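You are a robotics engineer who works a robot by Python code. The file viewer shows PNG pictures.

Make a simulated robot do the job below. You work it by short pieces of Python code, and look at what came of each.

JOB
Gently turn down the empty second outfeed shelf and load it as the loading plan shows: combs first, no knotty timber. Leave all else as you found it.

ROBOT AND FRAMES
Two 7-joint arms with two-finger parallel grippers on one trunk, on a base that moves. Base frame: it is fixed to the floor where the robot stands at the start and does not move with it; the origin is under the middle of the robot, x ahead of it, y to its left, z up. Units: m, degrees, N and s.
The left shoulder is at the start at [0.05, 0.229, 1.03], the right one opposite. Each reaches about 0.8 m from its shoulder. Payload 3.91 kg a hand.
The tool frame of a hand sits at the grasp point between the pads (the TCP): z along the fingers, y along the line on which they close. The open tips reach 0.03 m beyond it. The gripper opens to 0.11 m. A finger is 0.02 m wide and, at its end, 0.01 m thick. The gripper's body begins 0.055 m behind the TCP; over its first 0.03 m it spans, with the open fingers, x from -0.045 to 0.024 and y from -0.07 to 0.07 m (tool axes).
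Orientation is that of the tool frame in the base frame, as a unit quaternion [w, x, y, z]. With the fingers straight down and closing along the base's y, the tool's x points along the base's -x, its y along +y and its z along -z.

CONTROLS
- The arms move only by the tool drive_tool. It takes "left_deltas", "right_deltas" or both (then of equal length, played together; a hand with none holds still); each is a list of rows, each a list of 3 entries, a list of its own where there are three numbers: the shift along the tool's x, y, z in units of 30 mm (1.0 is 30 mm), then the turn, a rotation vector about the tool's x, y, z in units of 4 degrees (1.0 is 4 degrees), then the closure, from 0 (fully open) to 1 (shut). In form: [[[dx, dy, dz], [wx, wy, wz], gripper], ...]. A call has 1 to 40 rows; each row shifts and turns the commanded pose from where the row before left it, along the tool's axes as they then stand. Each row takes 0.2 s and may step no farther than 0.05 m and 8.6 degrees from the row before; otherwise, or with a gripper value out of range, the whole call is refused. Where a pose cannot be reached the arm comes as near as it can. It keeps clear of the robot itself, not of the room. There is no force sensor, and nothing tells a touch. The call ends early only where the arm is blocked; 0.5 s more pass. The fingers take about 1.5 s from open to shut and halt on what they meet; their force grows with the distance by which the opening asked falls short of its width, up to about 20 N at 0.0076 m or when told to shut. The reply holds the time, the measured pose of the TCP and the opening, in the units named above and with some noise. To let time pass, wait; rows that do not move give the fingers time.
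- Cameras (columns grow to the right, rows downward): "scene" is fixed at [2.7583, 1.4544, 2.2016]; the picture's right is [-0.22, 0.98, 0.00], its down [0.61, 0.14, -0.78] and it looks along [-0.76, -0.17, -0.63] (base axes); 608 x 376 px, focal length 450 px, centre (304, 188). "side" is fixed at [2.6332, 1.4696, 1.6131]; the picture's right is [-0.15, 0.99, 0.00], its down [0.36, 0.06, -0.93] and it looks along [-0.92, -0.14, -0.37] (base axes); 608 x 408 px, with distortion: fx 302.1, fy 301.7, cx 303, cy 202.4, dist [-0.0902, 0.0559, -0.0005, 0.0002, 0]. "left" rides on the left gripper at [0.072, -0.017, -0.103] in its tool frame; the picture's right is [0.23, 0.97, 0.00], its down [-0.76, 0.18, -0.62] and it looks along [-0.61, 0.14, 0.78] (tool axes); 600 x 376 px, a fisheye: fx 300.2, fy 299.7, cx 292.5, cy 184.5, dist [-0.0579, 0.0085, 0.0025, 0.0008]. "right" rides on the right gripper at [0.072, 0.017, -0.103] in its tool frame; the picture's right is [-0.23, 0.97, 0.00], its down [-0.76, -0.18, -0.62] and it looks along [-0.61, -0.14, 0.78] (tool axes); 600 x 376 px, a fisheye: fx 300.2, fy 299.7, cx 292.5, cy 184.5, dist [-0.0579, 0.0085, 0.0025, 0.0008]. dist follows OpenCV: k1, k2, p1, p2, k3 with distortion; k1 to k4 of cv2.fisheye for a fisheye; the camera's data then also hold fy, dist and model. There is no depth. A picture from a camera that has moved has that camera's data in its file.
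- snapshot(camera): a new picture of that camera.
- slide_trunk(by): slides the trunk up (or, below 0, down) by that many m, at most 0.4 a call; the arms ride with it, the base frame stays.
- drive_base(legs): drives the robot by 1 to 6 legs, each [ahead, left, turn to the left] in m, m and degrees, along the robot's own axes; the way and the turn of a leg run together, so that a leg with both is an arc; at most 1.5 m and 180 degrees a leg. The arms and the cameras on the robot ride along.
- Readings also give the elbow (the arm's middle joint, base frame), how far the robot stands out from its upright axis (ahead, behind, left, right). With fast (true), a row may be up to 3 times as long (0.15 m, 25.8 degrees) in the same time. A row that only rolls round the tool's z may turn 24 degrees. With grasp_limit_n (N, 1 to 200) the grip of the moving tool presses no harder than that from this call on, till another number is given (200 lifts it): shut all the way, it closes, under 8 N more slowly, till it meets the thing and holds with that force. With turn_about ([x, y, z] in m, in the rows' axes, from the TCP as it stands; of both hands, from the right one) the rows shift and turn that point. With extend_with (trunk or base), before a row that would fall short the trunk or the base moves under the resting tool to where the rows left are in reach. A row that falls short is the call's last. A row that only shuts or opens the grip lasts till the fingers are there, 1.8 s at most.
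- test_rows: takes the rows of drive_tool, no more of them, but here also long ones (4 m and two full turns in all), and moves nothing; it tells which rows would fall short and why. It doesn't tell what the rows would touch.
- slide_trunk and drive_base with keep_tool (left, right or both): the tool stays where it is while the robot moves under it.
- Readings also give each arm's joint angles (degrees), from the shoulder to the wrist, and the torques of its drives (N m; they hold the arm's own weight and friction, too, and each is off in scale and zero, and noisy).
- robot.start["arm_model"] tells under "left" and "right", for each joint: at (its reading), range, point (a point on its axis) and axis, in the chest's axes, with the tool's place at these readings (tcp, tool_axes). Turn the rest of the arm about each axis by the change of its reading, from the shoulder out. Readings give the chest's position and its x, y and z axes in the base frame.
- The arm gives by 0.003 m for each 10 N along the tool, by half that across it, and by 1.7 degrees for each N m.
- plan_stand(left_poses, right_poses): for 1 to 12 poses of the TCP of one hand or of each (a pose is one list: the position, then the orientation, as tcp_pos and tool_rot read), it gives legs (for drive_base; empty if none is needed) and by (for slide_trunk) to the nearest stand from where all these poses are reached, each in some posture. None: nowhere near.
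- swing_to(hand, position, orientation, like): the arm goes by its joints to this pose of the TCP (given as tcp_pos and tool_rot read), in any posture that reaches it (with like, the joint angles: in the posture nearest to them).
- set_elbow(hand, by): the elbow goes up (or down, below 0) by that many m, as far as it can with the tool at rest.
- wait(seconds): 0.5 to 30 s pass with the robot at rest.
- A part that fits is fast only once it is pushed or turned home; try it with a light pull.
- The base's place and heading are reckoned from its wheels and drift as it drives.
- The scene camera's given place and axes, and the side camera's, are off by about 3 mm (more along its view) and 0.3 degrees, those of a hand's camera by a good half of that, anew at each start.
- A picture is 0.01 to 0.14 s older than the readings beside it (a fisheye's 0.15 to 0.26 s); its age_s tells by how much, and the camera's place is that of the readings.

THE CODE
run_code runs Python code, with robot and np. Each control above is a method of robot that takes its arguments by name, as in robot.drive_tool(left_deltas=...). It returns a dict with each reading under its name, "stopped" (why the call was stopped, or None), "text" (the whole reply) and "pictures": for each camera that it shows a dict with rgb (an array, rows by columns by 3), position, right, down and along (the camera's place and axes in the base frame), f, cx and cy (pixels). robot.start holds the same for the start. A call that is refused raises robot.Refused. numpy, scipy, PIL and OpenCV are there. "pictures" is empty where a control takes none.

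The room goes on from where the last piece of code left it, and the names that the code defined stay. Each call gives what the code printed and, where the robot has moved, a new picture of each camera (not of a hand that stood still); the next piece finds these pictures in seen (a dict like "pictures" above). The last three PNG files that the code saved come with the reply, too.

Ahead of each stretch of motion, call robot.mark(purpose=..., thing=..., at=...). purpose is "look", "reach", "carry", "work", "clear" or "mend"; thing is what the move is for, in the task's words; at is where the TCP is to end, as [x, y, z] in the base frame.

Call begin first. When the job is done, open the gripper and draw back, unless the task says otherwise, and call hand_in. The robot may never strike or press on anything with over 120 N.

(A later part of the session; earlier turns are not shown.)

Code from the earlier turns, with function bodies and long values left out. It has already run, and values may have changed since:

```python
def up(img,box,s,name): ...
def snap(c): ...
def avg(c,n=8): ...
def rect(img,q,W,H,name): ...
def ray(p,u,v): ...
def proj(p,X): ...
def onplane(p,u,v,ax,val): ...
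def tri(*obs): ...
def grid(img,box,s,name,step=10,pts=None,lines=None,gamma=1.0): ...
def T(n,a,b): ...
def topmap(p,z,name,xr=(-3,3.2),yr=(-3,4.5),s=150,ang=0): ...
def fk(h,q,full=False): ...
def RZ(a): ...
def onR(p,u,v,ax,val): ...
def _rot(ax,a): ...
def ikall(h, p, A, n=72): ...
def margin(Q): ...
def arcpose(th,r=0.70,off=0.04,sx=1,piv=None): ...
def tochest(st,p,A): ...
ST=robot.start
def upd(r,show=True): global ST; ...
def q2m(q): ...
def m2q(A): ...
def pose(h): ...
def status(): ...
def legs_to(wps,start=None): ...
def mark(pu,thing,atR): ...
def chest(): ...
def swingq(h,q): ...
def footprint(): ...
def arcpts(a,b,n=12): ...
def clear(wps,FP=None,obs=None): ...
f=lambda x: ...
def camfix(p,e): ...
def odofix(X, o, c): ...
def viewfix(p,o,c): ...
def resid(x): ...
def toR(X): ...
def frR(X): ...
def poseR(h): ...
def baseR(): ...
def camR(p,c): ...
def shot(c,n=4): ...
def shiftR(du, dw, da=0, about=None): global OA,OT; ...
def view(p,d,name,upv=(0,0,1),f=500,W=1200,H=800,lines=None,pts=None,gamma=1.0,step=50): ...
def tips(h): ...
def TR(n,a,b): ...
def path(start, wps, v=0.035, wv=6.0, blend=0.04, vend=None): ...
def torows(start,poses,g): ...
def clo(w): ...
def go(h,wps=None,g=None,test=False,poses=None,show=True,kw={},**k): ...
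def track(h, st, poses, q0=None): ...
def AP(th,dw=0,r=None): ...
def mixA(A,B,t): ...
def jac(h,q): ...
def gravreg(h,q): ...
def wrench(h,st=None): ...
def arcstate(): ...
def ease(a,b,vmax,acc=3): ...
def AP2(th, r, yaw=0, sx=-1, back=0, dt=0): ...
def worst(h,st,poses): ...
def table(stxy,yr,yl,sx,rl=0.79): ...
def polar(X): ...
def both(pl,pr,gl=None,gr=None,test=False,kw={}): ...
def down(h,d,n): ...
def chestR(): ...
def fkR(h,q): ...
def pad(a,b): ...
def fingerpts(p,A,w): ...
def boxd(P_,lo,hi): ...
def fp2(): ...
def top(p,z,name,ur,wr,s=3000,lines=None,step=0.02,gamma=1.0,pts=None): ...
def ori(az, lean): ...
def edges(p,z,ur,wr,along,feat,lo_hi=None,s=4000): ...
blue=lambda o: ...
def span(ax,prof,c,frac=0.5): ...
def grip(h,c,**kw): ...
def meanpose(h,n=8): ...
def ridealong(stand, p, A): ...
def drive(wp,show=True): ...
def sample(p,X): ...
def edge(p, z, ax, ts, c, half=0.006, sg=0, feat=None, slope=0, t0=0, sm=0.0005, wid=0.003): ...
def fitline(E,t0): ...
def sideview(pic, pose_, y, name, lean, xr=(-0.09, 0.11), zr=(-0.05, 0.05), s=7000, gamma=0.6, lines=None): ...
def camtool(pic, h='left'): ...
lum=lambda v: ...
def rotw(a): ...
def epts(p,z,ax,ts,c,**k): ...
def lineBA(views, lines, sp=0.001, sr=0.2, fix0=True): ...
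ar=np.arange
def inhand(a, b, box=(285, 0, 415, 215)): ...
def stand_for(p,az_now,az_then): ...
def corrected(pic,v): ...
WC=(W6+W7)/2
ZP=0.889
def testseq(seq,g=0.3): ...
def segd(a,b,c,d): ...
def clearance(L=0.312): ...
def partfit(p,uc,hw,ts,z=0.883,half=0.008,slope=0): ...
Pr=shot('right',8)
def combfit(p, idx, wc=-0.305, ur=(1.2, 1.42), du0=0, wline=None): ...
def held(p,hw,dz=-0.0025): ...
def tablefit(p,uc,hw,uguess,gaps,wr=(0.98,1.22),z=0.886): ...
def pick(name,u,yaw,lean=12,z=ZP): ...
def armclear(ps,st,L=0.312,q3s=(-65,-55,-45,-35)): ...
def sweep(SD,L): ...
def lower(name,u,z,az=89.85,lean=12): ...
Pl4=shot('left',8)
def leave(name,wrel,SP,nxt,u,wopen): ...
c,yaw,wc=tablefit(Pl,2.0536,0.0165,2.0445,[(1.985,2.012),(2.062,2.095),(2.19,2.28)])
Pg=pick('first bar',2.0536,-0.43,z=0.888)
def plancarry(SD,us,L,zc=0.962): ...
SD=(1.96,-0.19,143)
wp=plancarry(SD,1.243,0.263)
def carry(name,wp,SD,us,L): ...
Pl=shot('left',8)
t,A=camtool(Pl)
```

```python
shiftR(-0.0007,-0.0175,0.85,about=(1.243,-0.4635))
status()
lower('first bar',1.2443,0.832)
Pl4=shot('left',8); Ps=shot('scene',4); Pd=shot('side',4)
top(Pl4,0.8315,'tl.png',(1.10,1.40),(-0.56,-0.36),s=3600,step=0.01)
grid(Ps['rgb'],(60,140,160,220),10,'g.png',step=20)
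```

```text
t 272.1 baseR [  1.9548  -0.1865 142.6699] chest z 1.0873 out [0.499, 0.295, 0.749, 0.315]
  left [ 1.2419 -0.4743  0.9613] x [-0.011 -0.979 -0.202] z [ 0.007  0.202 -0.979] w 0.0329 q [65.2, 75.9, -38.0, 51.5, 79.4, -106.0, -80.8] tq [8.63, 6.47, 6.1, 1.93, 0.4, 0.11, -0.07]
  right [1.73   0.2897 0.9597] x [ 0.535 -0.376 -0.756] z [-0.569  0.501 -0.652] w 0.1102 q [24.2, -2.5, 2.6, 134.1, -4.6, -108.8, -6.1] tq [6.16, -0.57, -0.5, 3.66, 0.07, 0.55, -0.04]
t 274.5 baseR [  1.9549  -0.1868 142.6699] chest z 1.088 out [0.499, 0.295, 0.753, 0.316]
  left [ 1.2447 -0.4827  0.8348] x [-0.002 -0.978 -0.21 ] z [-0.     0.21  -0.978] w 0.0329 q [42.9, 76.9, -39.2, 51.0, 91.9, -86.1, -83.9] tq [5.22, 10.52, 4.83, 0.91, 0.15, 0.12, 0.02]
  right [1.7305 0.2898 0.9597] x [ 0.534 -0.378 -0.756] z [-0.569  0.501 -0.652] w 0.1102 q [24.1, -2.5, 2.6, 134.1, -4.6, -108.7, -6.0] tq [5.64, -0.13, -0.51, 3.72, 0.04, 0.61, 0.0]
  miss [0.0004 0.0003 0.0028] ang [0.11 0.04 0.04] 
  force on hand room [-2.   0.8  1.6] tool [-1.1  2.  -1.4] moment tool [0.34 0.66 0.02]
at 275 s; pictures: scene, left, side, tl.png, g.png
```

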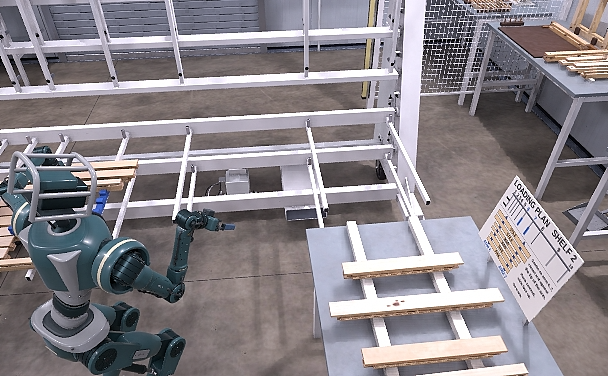

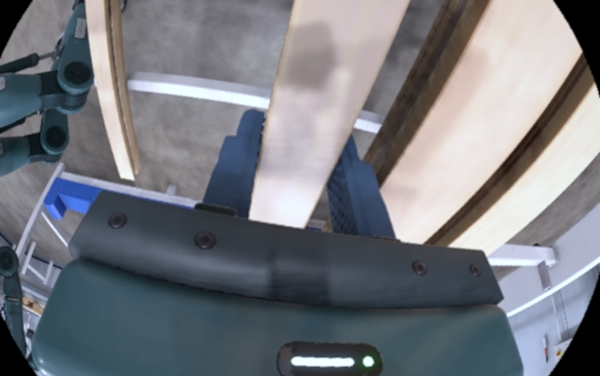

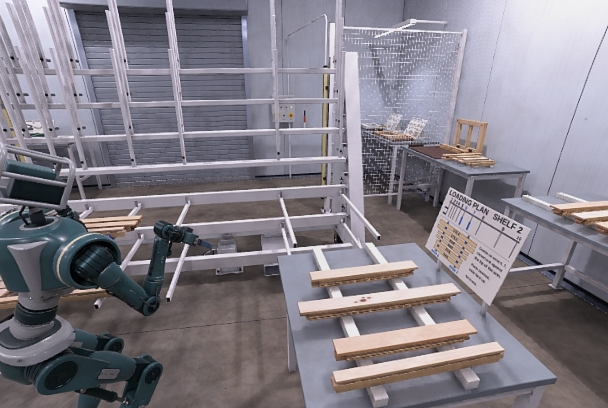

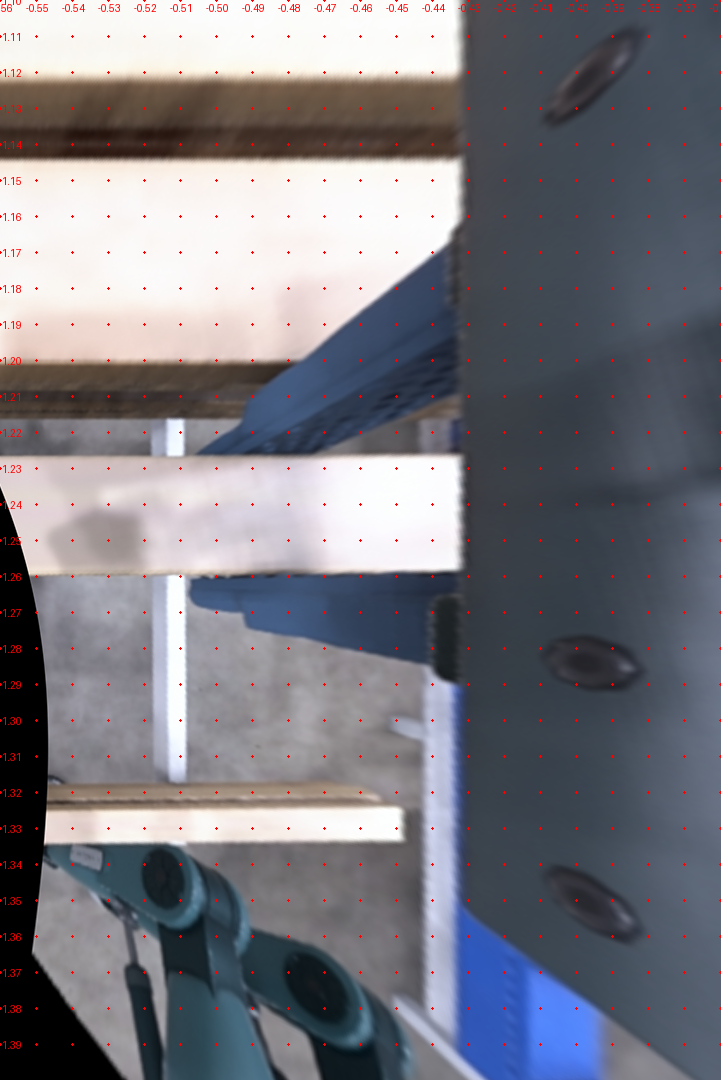

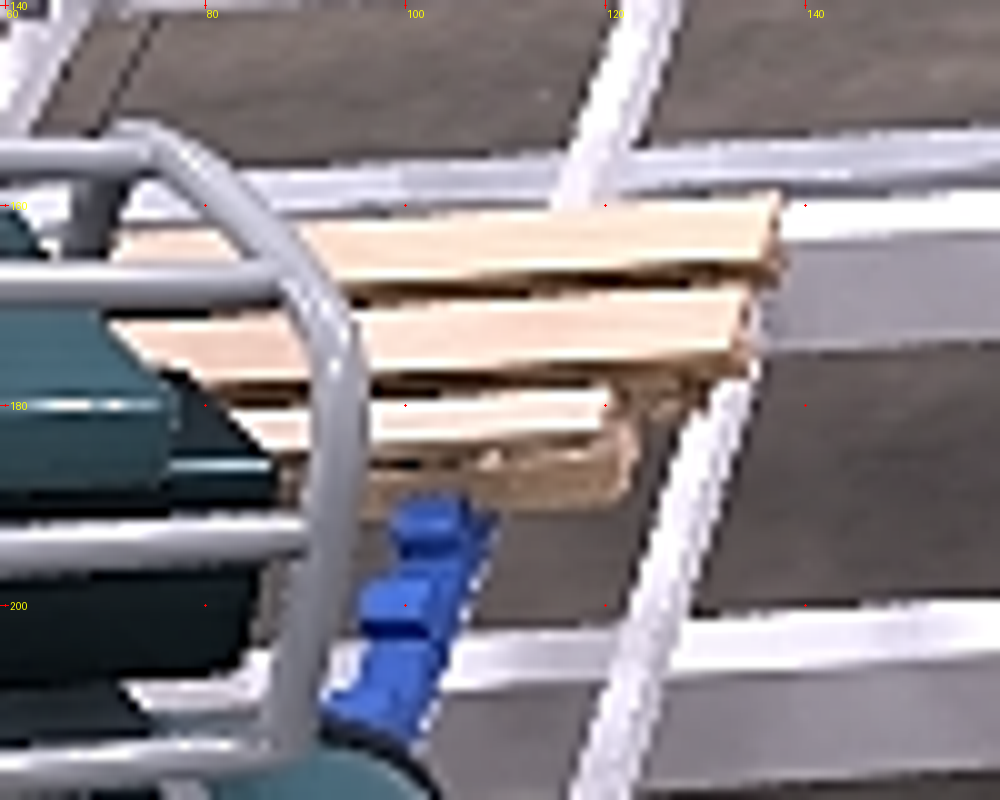

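```python
Pr0=camR(seen['right'],'right') if 'right' in seen else None
print(Pr['position'])
top(Pr,0.0,'tr.png',(1.8,4.2),(0.4,2.8),s=400,step=0.2)
SP=(2.36,0.33,68); print(np.round(arcpts(tuple(baseR()),SP,7),3))
top(Ps,0.0,'ts.png',(1.2,3.2),(-1.0,1.2),s=450,step=0.2)
```

```text
[2.3065 0.6335 0.9721]
[[  1.955  -0.187 142.67 ]
 [  1.969  -0.07  130.225]
 [  2.008   0.04  117.78 ]
 [  2.07    0.14  105.335]
 [  2.152   0.224  92.89 ]
 [  2.25    0.288  80.445]
 [  2.36    0.33   68.   ]]
at 275 s; pictures: tr.png, ts.png
```

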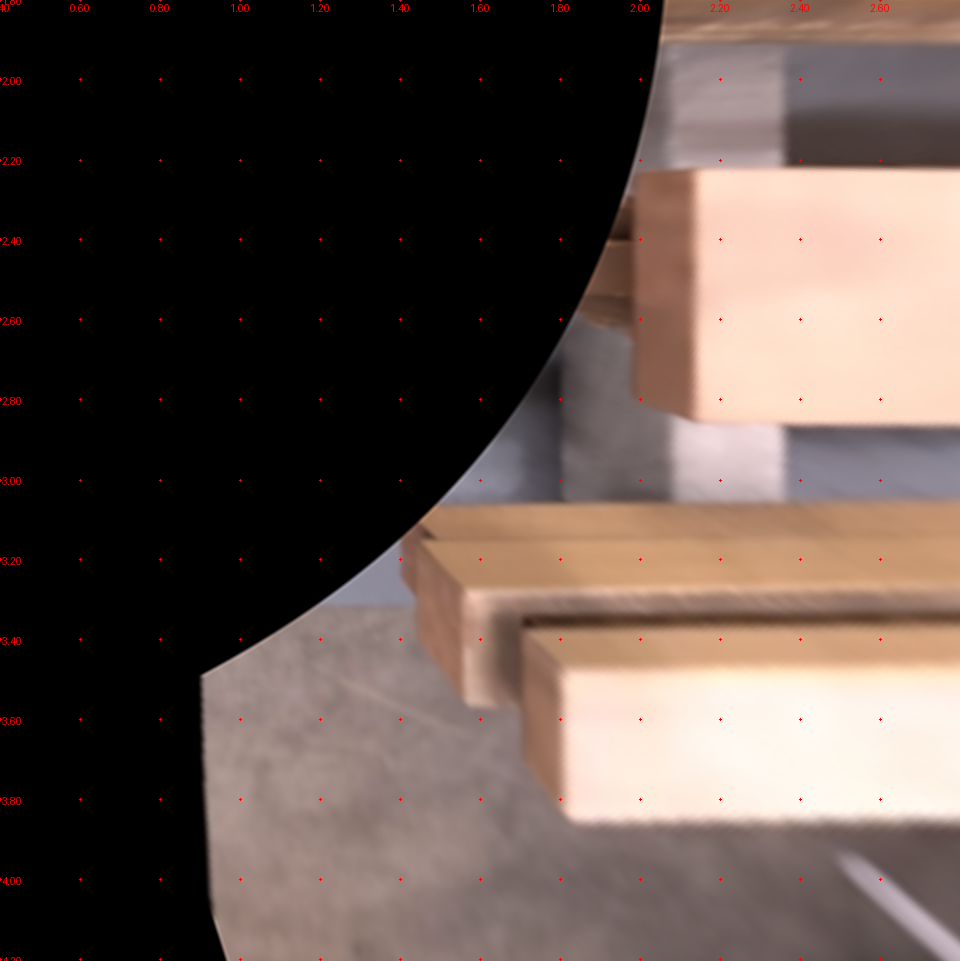

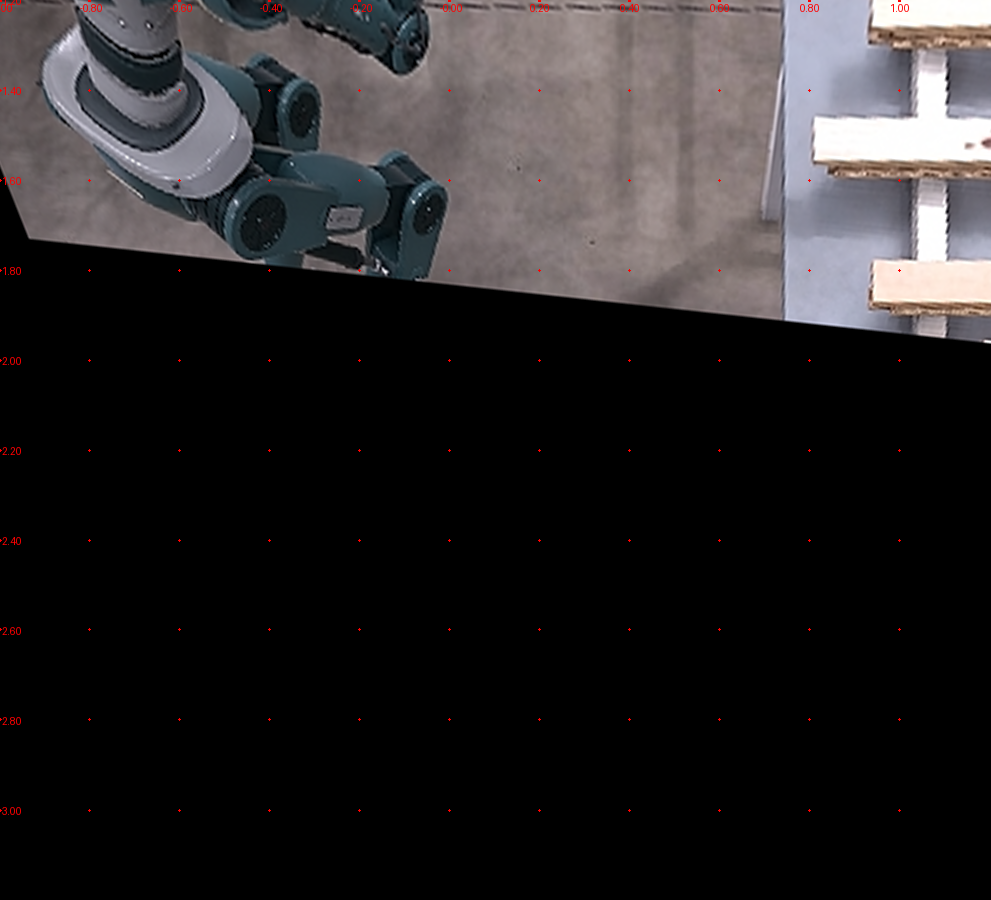

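```python
leave('first bar',0.042,SP,'second bar',2.421,0.056)
Pl=shot('left',6); Ps=shot('scene',6)
top(Pl,0.886,'tl.png',(2.22,2.60),(0.92,1.30),s=2600)
LAID=[(1.096,.028,.312),(1.1745,.028,.312),(1.243,.0165,.2625),(1.306,.0165,.2625),(1.3785,.028,.234),(1.457,.028,.234)]
def shelfview(P,n,name='ts.png'): top(P,0.8315,name,(1.0,1.6),(-0.9,-0.1),s=1400,step=0.05,lines=[[(u-h,WC-L),(u-h,WC+L),(u+h,WC+L),(u+h,WC-L),(u-h,WC-L)] for u,h,L in LAID[:n]])
shelfview(Ps,3)
```

```text
every row is in reach
  grip 0.0422
t 280.1 baseR [  1.9549  -0.1868 142.6699] chest z 1.0892 out [0.666, 0.295, 0.384, 0.316]
  left [1.337  0.0459 0.9903] x [ 0.916 -0.252 -0.312] z [-0.302  0.079 -0.95 ] w 0.056 q [80.2, 18.0, -52.2, 63.0, 47.9, -105.0, 52.0] tq [15.23, -0.15, 5.22, 2.33, -0.11, 0.3, -0.04]
  right [1.7303 0.2895 0.9598] x [ 0.535 -0.377 -0.756] z [-0.57   0.499 -0.652] w 0.1102 q [23.8, -2.5, 2.6, 134.1, -4.6, -108.4, -6.0] tq [5.75, -0.36, -0.52, 3.63, 0.11, 0.52, -0.02]
  miss [-0.0023  0.0007  0.0003] ang [-0.15  0.25  0.05] 
  elbow [ 1.493 -0.227  1.049] forearm-part 0.158 upper-part 0.230
t 285.6 baseR [ 2.3498  0.343  70.6699] chest z 1.0888 out [0.666, 0.295, 0.384, 0.316]
  left [2.3827 1.0058 0.9897] x [ 0.039 -0.95  -0.31 ] z [-0.014  0.31  -0.951] w 0.056 q [80.2, 17.9, -52.2, 62.9, 47.9, -104.9, 51.9] tq [15.16, -0.03, 5.32, 1.9, -0.12, 0.24, 0.02]
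  right [2.7346 0.7045 0.959 ] x [-0.196 -0.624 -0.756] z [ 0.3    0.696 -0.652] w 0.1102 q [23.8, -2.5, 2.6, 134.1, -4.5, -108.4, -6.0] tq [5.95, 0.27, -0.23, 3.45, 0.01, 0.55, -0.04]
  elbow [2.171 0.774 1.049] forearm-part 0.159 upper-part 0.229
at 286 s; pictures: scene, right, left, side, tl.png, ts.png
```

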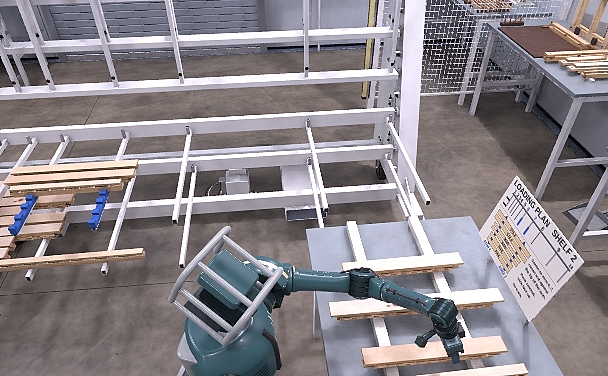

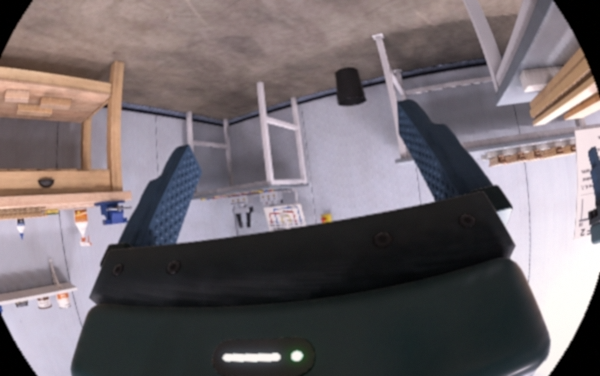

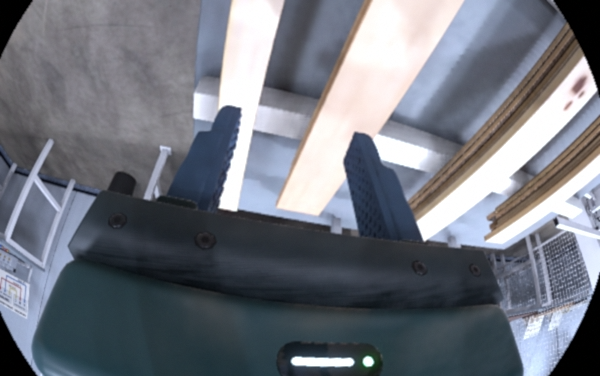

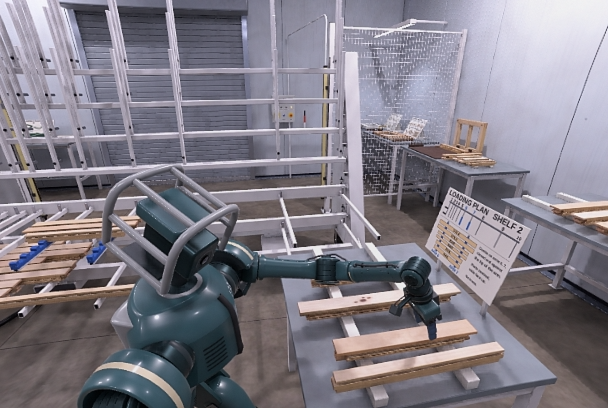

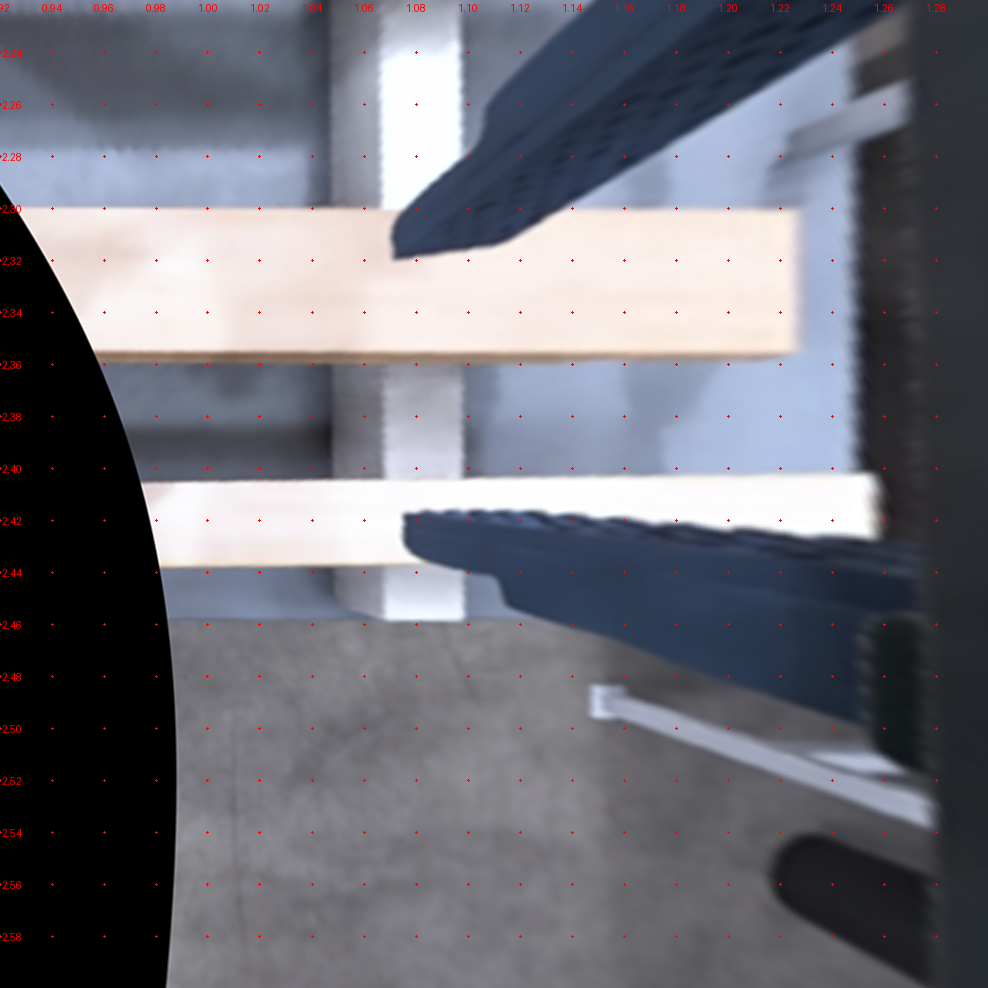

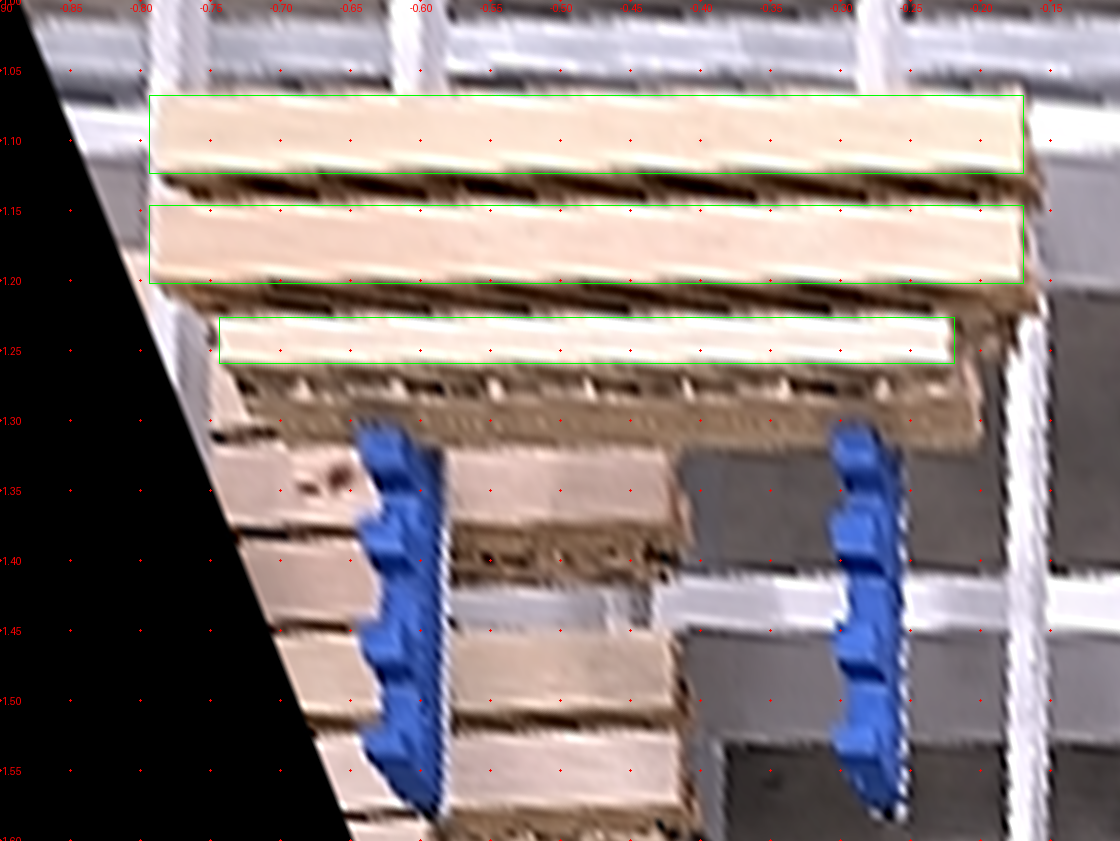

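```python
print(ST['text'].split('clock')[0], ST['stopped'])
a=fitline(edge(Pl,0.886,1,ar(0.99,1.24,0.01),2.4045,half=0.006,sg=1),0.995); b_=fitline(edge(Pl,0.886,1,ar(0.99,1.07,0.005),2.4375,half=0.005,sg=-1),0.995); print(a,b_)
cr,yr,wc=tablefit(Pl,2.328,0.028,2.3275,[(2.19,2.24),(2.355,2.40)],wr=(0.97,1.06))
c=(a[0]+b_[0])/2; yaw=a[1]
assert abs(c-2.421)<0.002 and abs(yaw+0.6)<0.3 and abs(wc-0.994)<0.004
shiftR(2.421-c,0.995-wc,yaw+0.52,about=(c,wc))
Ag=ori(90.52,12); pg=np.array([2.421,0.9945,0.888])
r=go('left',[(pg+[0,0,0.05],Ag),(pg,Ag,0.5)],v=0.03,test=True)
for p,A in path(poseR('left'),[(pg+[0,0,0.045],Ag),(pg,Ag,0.6)],v=0.03): print(p.round(3))
```

```text
None
(2.40508, -0.656, 0.06, 20, 25) (2.43768, -0.539, 0.06, 16, 17)
   (2.29993, 0.076, 0.07, 10, 10) (2.35507, 0.101, 0.08, 10, 10) centre 2.3275 width 0.0551 yaw 0.09
  batten (1.11316, 0.552, 0.21, 46, 49) (1.15259, 0.253, 0.28, 49, 49)
9 rows: every row is in reach
[2.385 1.007 0.985]
[2.393 1.004 0.974]
[2.405 1.    0.955]
[2.415 0.997 0.934]
[2.42  0.995 0.914]
[2.421 0.995 0.9  ]
[2.421 0.995 0.891]
[2.421 0.995 0.888]
at 286 s; pictures: scene, side
```

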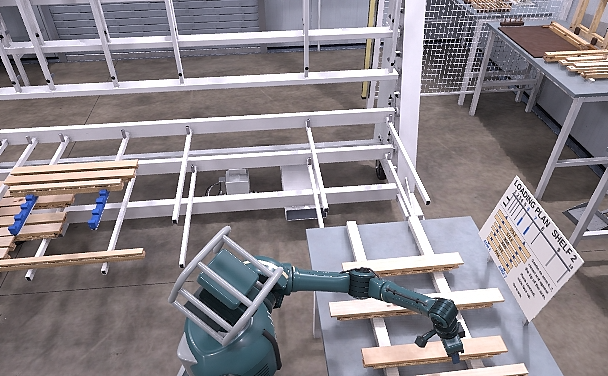

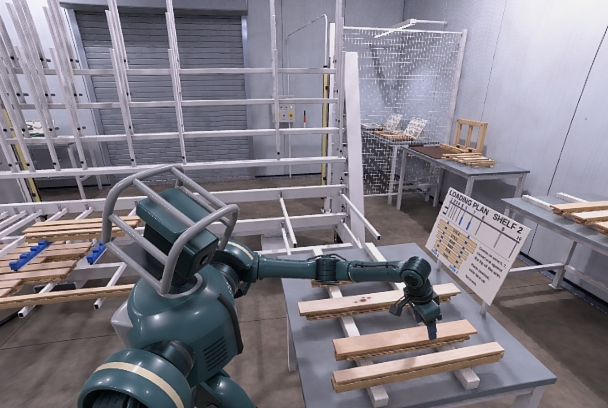

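```python
def pick(name,u,yaw,lean=12,z=ZP,h=0.055):
    Ag=ori(90-yaw,lean); pg=np.array([u,0.9945,z])
    mark('reach',name,pg)
    go('left',[(pg+[0,0,h],Ag),(pg,Ag,0.65)],v=0.03)
    assert not ST['stopped'] and abs(poseR('left')[0][2]-z)<0.004
    clearance(); P=shot('left',3); grip('left',1.0); status(); return P
Pg=pick('second bar',2.421,-0.52,z=0.888)
Pl=shot('left',4)
held(Pl,0.0165)
top(Pg,0.886,'tl.png',(2.33,2.52),(0.92,1.08),s=4500,step=0.01)
SD=(2.0,-0.15,145)
wp=plancarry(SD,1.306,0.263)
```

```text
t 287.5 baseR [ 2.348   0.3454 70.5339] chest z 1.0888 out [0.671, 0.295, 0.353, 0.316]
  left [2.4234 0.9945 0.888 ] x [ 0.009 -0.976 -0.215] z [-0.01   0.215 -0.976] w 0.056 q [72.3, 12.1, -53.7, 56.1, 46.3, -97.7, 51.7] tq [15.62, -1.32, 4.85, 3.08, -0.11, 0.13, -0.02]
  right [2.7339 0.7059 0.9589] x [-0.199 -0.624 -0.756] z [ 0.302  0.695 -0.653] w 0.1102 q [23.8, -2.5, 2.6, 134.1, -4.5, -108.4, -6.0] tq [5.9, 0.0, -0.58, 3.73, 0.1, 0.55, 0.01]
  miss [0.0024 0.     0.    ] ang [0.44 0.47 0.11] 
  elbow [2.2   0.764 1.008] forearm-part 0.178 upper-part 0.256
  grip 0.0332
t 288.3 baseR [ 2.348   0.3454 70.5339] chest z 1.0888 out [0.672, 0.295, 0.352, 0.316]
  left [2.4237 0.9945 0.8881] x [ 0.008 -0.978 -0.208] z [-0.007  0.208 -0.978] w 0.0332 q [72.4, 11.8, -53.6, 55.5, 46.5, -97.8, 51.5] tq [15.66, -0.81, 4.99, 3.16, 0.06, 0.18, 0.02]
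  right [2.7338 0.706  0.9589] x [-0.199 -0.624 -0.756] z [ 0.302  0.695 -0.653] w 0.1102 q [23.8, -2.5, 2.6, 134.1, -4.5, -108.4, -6.0] tq [5.88, 0.23, -0.32, 3.42, 0.03, 0.55, -0.06]
  held (2.40561, -0.688, 0.04, 16, 16) (2.43779, -0.946, 0.06, 16, 16) centre-TCP -0.0011 width 0.0322 yaw -0.82 tool yaw -0.47
ends max w 1.257 first rows [[0.0, -0.0, 0.003], [0.0, -0.001, 0.011], [0.0, -0.004, 0.027], [-0.001, -0.007, 0.05], [-0.013, -0.011, 0.069], [-0.039, -0.015, 0.08], [-0.078, -0.02, 0.083]]
-55 min dist 0.108 at row 11, q3 -57 elbow z 1.060
-45 min dist 0.084 at row 10, q3 -44 elbow z 1.029
20 rows: every row is in reach
at 288 s; pictures: scene, left, side, tl.png
```

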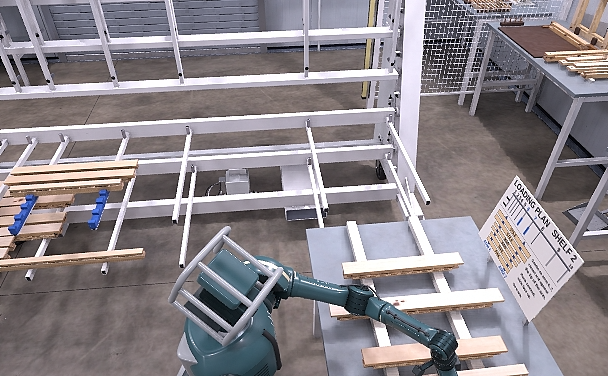

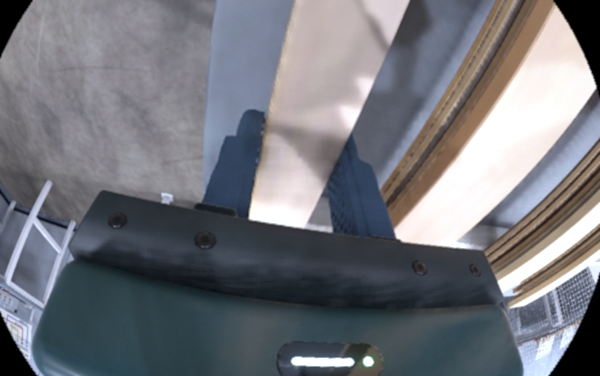

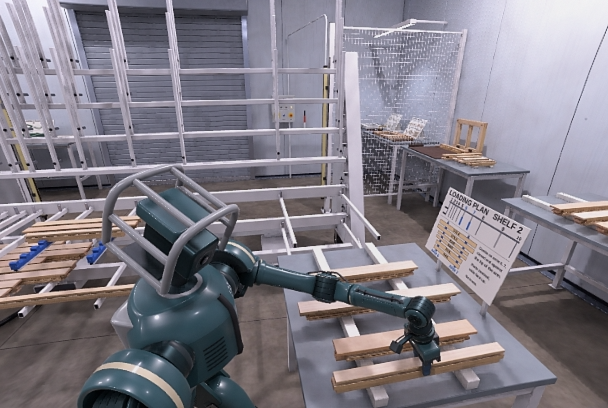

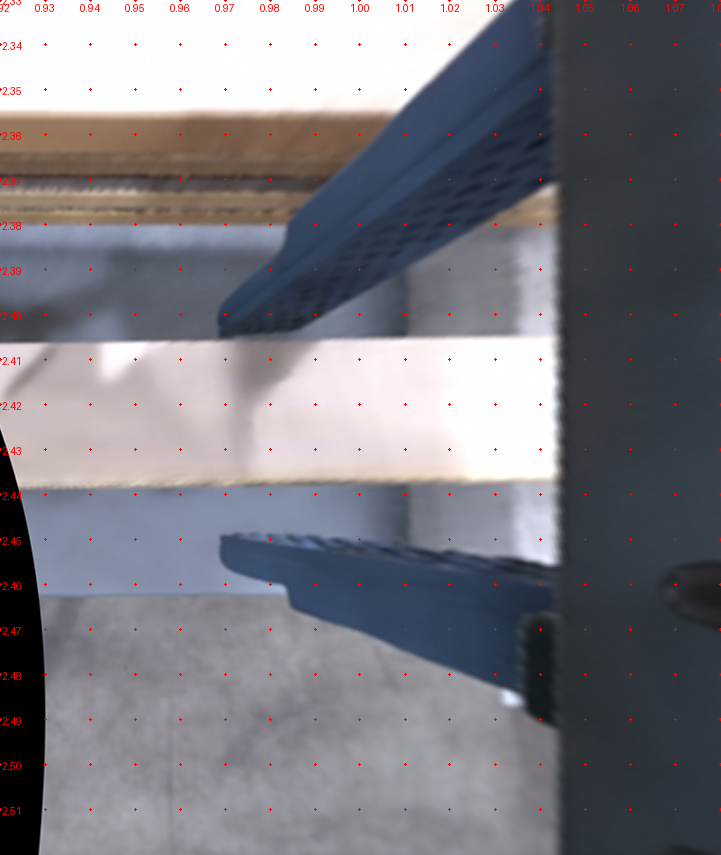

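```python
carry('second bar',wp,SD,1.306,0.263)
Pl=shot('left',8)
top(Pl,0.7985,'tl.png',(1.0,1.58),(-0.6,-0.15),s=2000,step=0.02); print(Pl['position'])
```

```text
t 292.7 baseR [ 2.348   0.3454 70.5339] chest z 1.0909 out [0.499, 0.295, 0.761, 0.315]
  left [1.8424 0.9261 0.9586] x [-0.94  -0.265 -0.215] z [ 0.207  0.059 -0.977] w 0.0332 q [62.7, 79.6, -40.0, 52.2, 84.3, -103.9, -83.5] tq [8.32, 7.44, 6.24, 2.3, 0.31, 0.11, 0.01]
  right [2.7337 0.7062 0.9589] x [-0.199 -0.625 -0.755] z [ 0.303  0.693 -0.654] w 0.1102 q [23.5, -2.6, 2.6, 134.1, -4.6, -108.0, -6.1] tq [5.93, 0.13, -0.28, 3.59, 0.02, 0.55, 0.0]
  miss [-0.0009  0.0007 -0.0034] ang [ 0.18 -0.39  0.21] 
  elbow [1.884 0.634 1.072] forearm-part 0.180 upper-part 0.314
  force on hand room [-0.8  0.6 -5.2] tool [1.7 0.8 4.9] moment tool [0.13 0.33 0.01]
  swept min u 1.158 max w 0.997
t 297.9 baseR [  2.0016  -0.1496 145.7339] chest z 1.0905 out [0.499, 0.295, 0.761, 0.316]
  left [ 1.3084 -0.487   0.96  ] x [ 0.008 -0.977 -0.212] z [-0.001  0.212 -0.977] w 0.0332 q [63.0, 79.4, -40.0, 52.1, 84.1, -104.1, -83.9] tq [8.28, 7.33, 6.28, 1.64, 0.34, 0.03, 0.09]
  right [1.7521 0.3174 0.9592] x [ 0.552 -0.353 -0.756] z [-0.591  0.474 -0.653] w 0.1102 q [23.5, -2.6, 2.6, 134.1, -4.6, -108.0, -6.1] tq [6.06, -0.26, -0.33, 3.64, 0.21, 0.56, -0.05]
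  elbow [ 1.601 -0.52   1.075] forearm-part 0.181 upper-part 0.314
[ 1.3266 -0.5805  1.0445]
at 298 s; pictures: scene, right, left, side, tl.png
```

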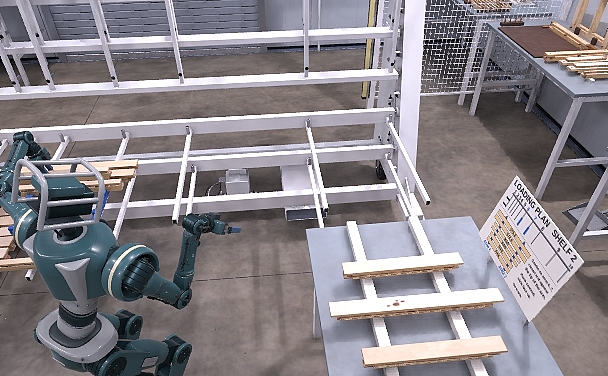

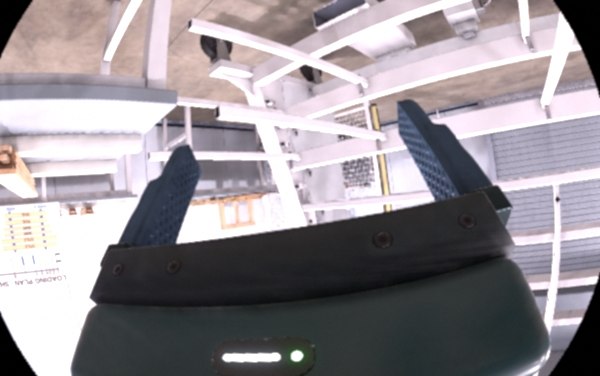

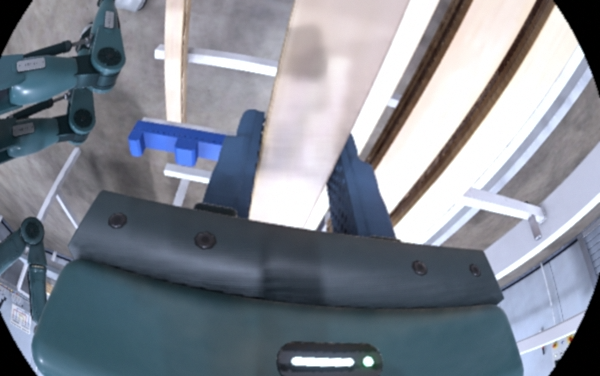

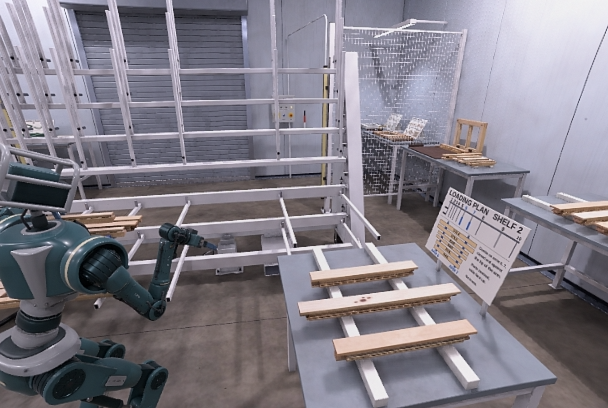

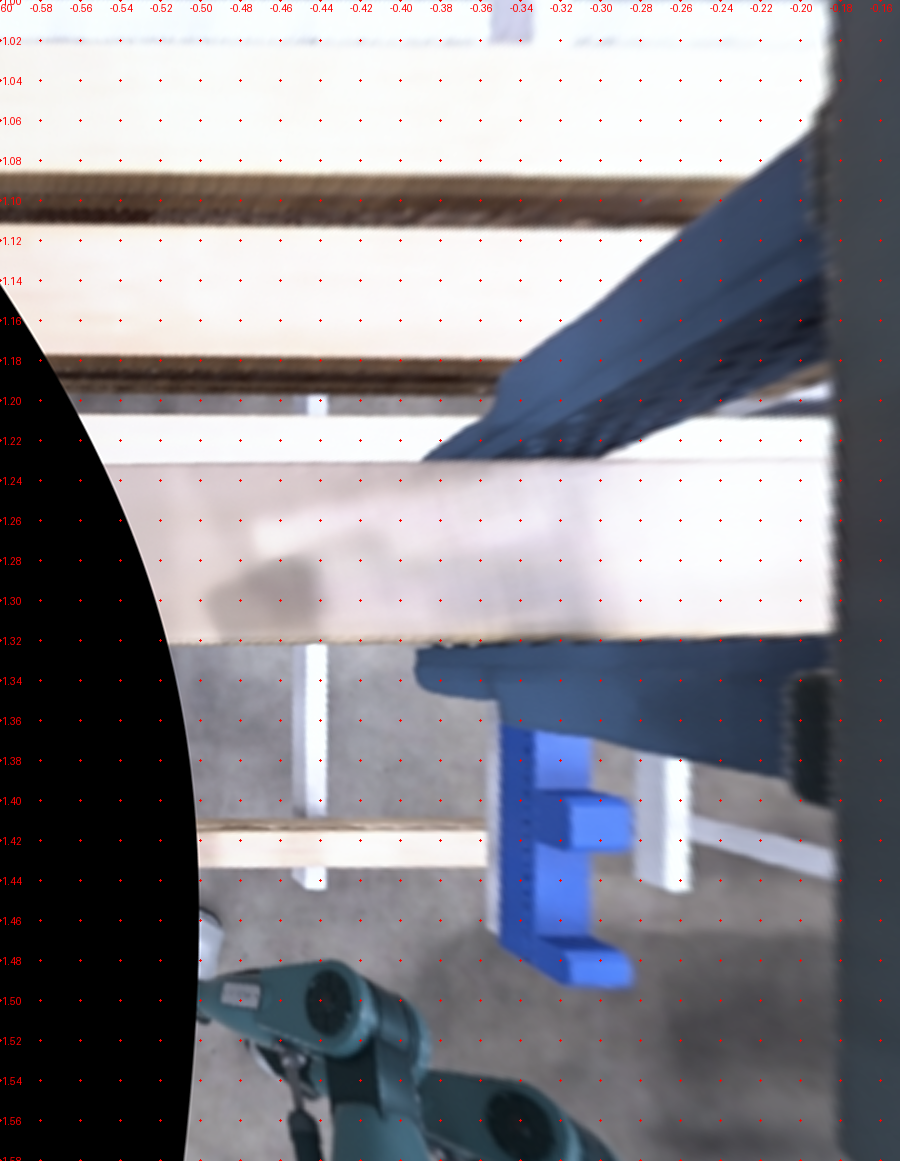

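```python
combfit(Pl,[4],wc=-0.30)
print('end tooth far edge',np.median(edge(Pl,0.7985,1,ar(-0.30,-0.29,0.002),1.494,half=0.006,sg=-1,feat=blue,wid=0.001)[:,1]))
print('comb low edge',fitline(edge(Pl,0.7985,0,ar(1.37,1.465,0.004),-0.350,half=0.006,sg=1,feat=blue),1.4))
print('comb far edge (tooth tops)',fitline(edge(Pl,0.7985,0,np.r_[ar(1.408,1.422,0.002),ar(1.484,1.491,0.002)],-0.284,half=0.005,sg=-1,feat=blue,wid=0.001),1.42))
print('arm7 shelf1',fitline(edge(Pl,0.7985,0,ar(1.33,1.405,0.005),-0.4365,half=0.004,sg=-1),1.3))
print('bar',fitline(edge(Pl,0.7985,1,np.r_[ar(-0.495,-0.46,0.005),ar(-0.43,-0.365,0.005)],1.433,half=0.005,sg=-1),-0.48))
for nm,u,sg,ts in (('A near',1.124,-1,ar(-0.57,-0.30,0.005)),('B far',1.1475,1,ar(-0.57,-0.32,0.005)),('B near',1.2035,-1,ar(-0.56,-0.39,0.005)),('bar far',1.2265,1,ar(-0.55,-0.40,0.005))):
    print(nm,u,fitline(edge(Pl,0.8315,1,ts,u-0.003,half=0.004,sg=sg,slope=0.005,t0=-0.47),-0.475))
t,A=camtool(Pl)
print('held -u',fitline(edge(Pl,t[2]-0.002,1,t[1]+np.r_[ar(-0.07,-0.025,0.003),ar(0.02,0.04,0.003)],t[0]-0.0175,half=0.003,sg=-1,wid=0.001),t[1]),t)
print('held +u',fitline(edge(Pl,t[2]-0.002,1,t[1]+ar(-0.06,-0.03,0.002),t[0]+0.0155,half=0.003,sg=-1,wid=0.001),t[1]),t)
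print('tool yaw',np.degrees(np.arctan2(A[1,1],-A[0,1])))
```

```text
tooth edge offsets [1.426] [0.1] [3.25]
end tooth far edge 1.4932500000000002
comb low edge (-0.34998, -0.268, 0.14, 23, 24)
comb far edge (tooth tops) (-0.28445, 0.265, 0.39, 12, 12)
arm7 shelf1 (-0.4365, -0.303, 0.08, 15, 15)
bar (1.4336, -0.174, 0.1, 20, 20)
A near 1.124 (1.11909, 0.446, 0.11, 50, 54)
B far 1.1475 (1.14176, 0.451, 0.06, 48, 50)
B near 1.2035 (1.1981, 0.532, 0.06, 35, 35)
bar far 1.2265 (1.22352, 0.325, 0.05, 29, 31)
held -u (1.29209, -0.574, 0.07, 22, 23) [ 1.309  -0.4882  0.9593]
held +u (1.32342, -0.818, 0.23, 15, 15) [ 1.309  -0.4882  0.9593]
tool yaw -0.3959670510025929
at 298 s; pictures: none, as the robot has not moved
```

```python
shiftR(0.0024,-0.0105,0.46,about=(1.304,-0.4705))
lower('second bar',1.3072,0.8325,az=89.8)
Pl4=shot('left',8); Ps=shot('scene',4); Pd=shot('side',4)
top(Pl4,0.8315,'tl.png',(1.16,1.46),(-0.56,-0.36),s=3600,step=0.01)
grid(Ps['rgb'],(60,140,160,220),10,'g.png',step=20)
```

```text
t 300.2 baseR [  2.0015  -0.1547 146.1939] chest z 1.0913 out [0.499, 0.295, 0.753, 0.316]
  left [ 1.3074 -0.4842  0.8354] x [-0.008 -0.978 -0.209] z [ 0.003  0.209 -0.978] w 0.0332 q [44.6, 77.2, -42.7, 51.4, 93.4, -85.6, -86.8] tq [4.92, 8.52, 4.28, 0.08, -0.01, 0.25, 0.0]
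  right [1.7486 0.3104 0.9592] x [ 0.555 -0.348 -0.756] z [-0.596  0.467 -0.653] w 0.1102 q [23.4, -2.6, 2.6, 134.1, -4.6, -108.0, -6.1] tq [5.83, -0.45, -0.21, 3.53, 0.07, 0.64, -0.03]
  miss [ 0.0002 -0.0012  0.0029] ang [ 0.07 -0.05 -0.27] 
  force on hand room [0.1 0.8 5. ] tool [-1.9 -0.1 -4.7] moment tool [0.16 0.69 0.01]
at 300 s; pictures: scene, left, side, tl.png, g.png
```

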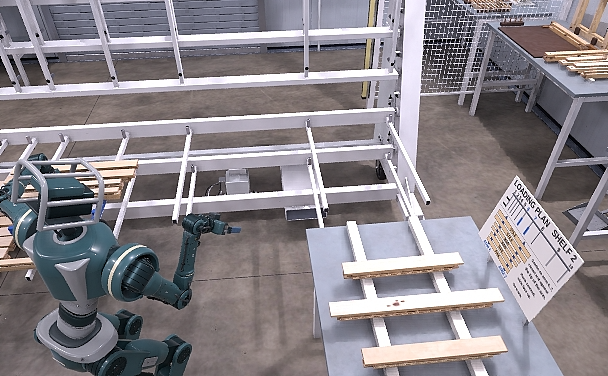

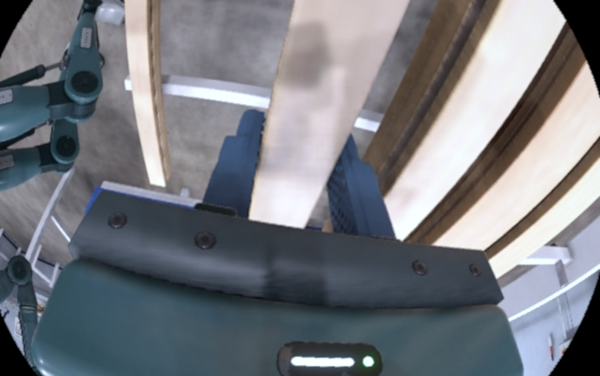

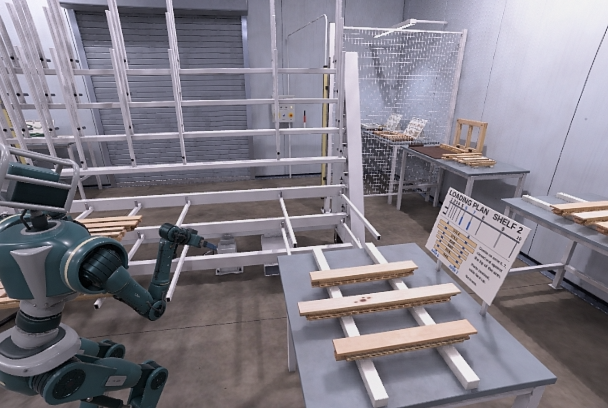

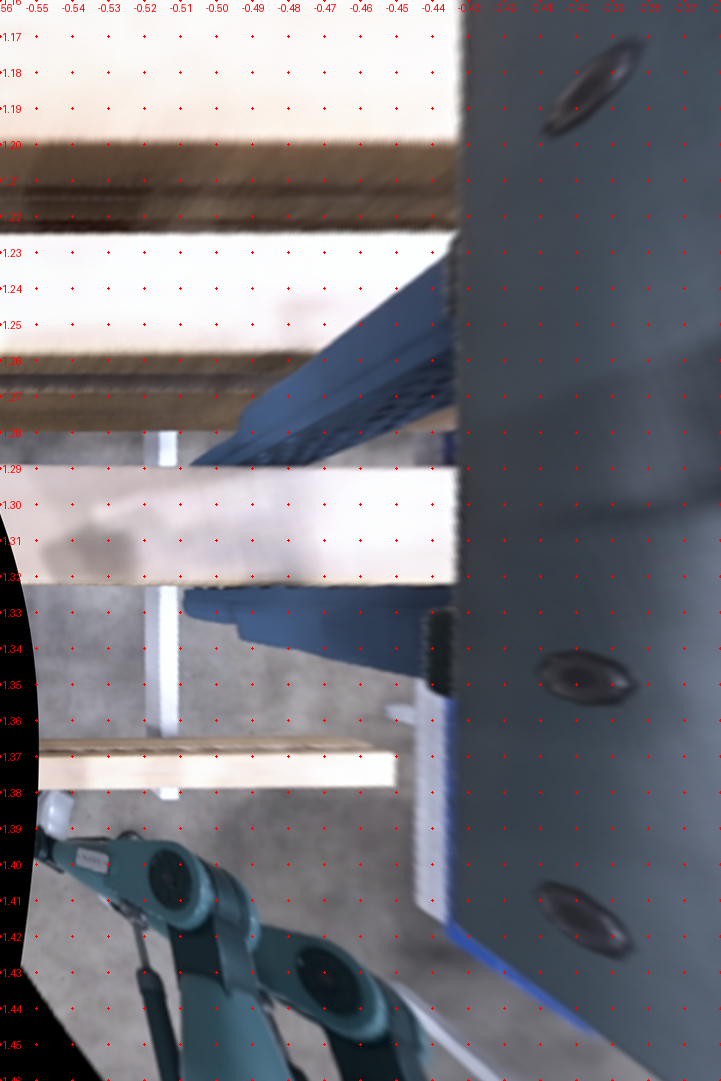

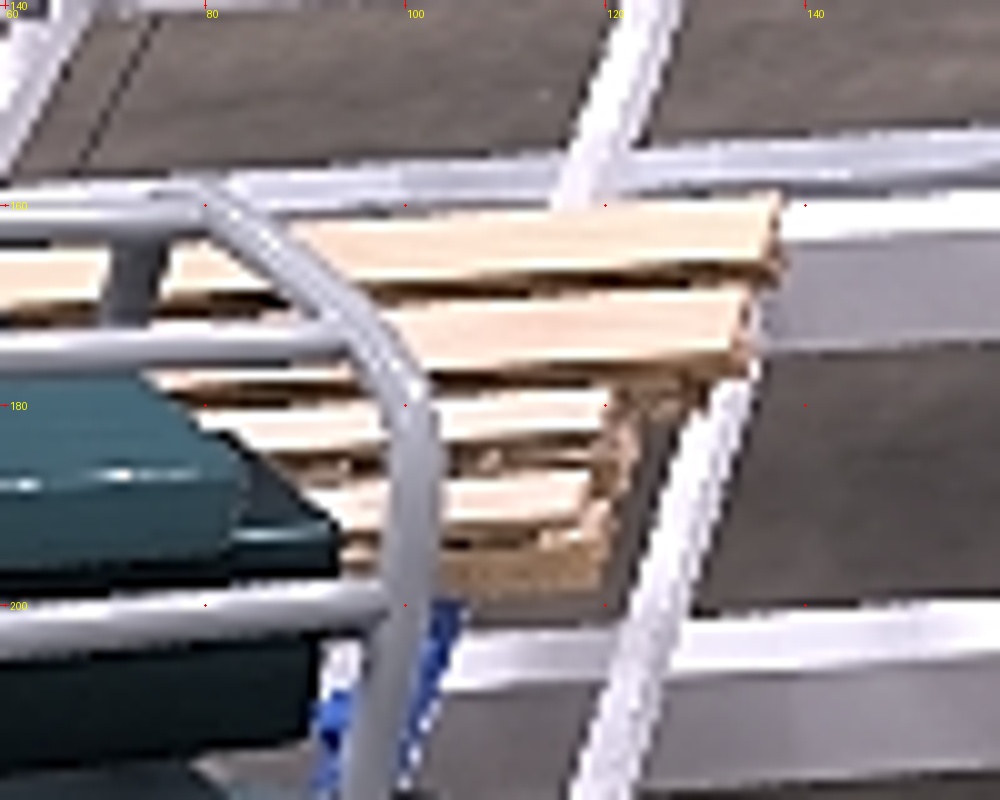

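```python
SP=(2.04,0.315,78); print(np.round(arcpts(tuple(baseR()),SP,7),3))
leave('second bar',0.043,SP,'first rail',1.9583,0.080)
Pl=shot('left',6); Ps=shot('scene',6)
top(Pl,0.886,'tl.png',(1.80,2.18),(0.92,1.30),s=2600)
shelfview(Ps,4)
```

```text
[[  2.001  -0.155 146.194]
 [  1.968  -0.079 134.829]
 [  1.95    0.003 123.464]
 [  1.949   0.086 112.099]
 [  1.964   0.168 100.734]
 [  1.995   0.245  89.369]
 [  2.04    0.315  78.004]]
every row is in reach
  grip 0.0428
t 304.8 baseR [  2.0015  -0.1547 146.1939] chest z 1.0881 out [0.667, 0.295, 0.413, 0.316]
  left [1.3453 0.0167 0.9891] x [ 0.887 -0.344 -0.308] z [-0.288  0.109 -0.951] w 0.0803 q [80.3, 23.7, -52.9, 64.1, 52.7, -101.7, 40.7] tq [15.25, 0.43, 5.1, 2.4, -0.15, 0.18, 0.06]
  right [1.7482 0.3103 0.9591] x [ 0.555 -0.348 -0.756] z [-0.596  0.467 -0.653] w 0.1102 q [23.9, -2.6, 2.6, 134.1, -4.6, -108.5, -6.1] tq [6.34, -0.55, -0.33, 3.64, 0.11, 0.6, 0.01]
  miss [-0.0038 -0.0016 -0.0009] ang [-0.16  0.    0.69] 
  elbow [ 1.53  -0.248  1.053] forearm-part 0.152 upper-part 0.186
t 308.2 baseR [ 2.0431  0.3078 78.3939] chest z 1.0882 out [0.667, 0.295, 0.414, 0.315]
  left [1.9519 0.9761 0.9893] x [ 0.02  -0.951 -0.308] z [-0.008  0.308 -0.951] w 0.0803 q [80.3, 23.8, -52.8, 64.3, 52.7, -101.7, 40.7] tq [14.91, 0.05, 5.61, 2.38, -0.08, 0.36, 0.08]
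  right [2.3746 0.7164 0.9598] x [-0.109 -0.645 -0.756] z [ 0.204  0.73  -0.652] w 0.1102 q [23.9, -2.6, 2.6, 134.1, -4.6, -108.5, -6.1] tq [6.07, 0.39, -0.52, 3.63, -0.08, 0.62, -0.02]
  elbow [1.777 0.707 1.051] forearm-part 0.151 upper-part 0.186
at 308 s; pictures: scene, right, left, side, tl.png, ts.png
```

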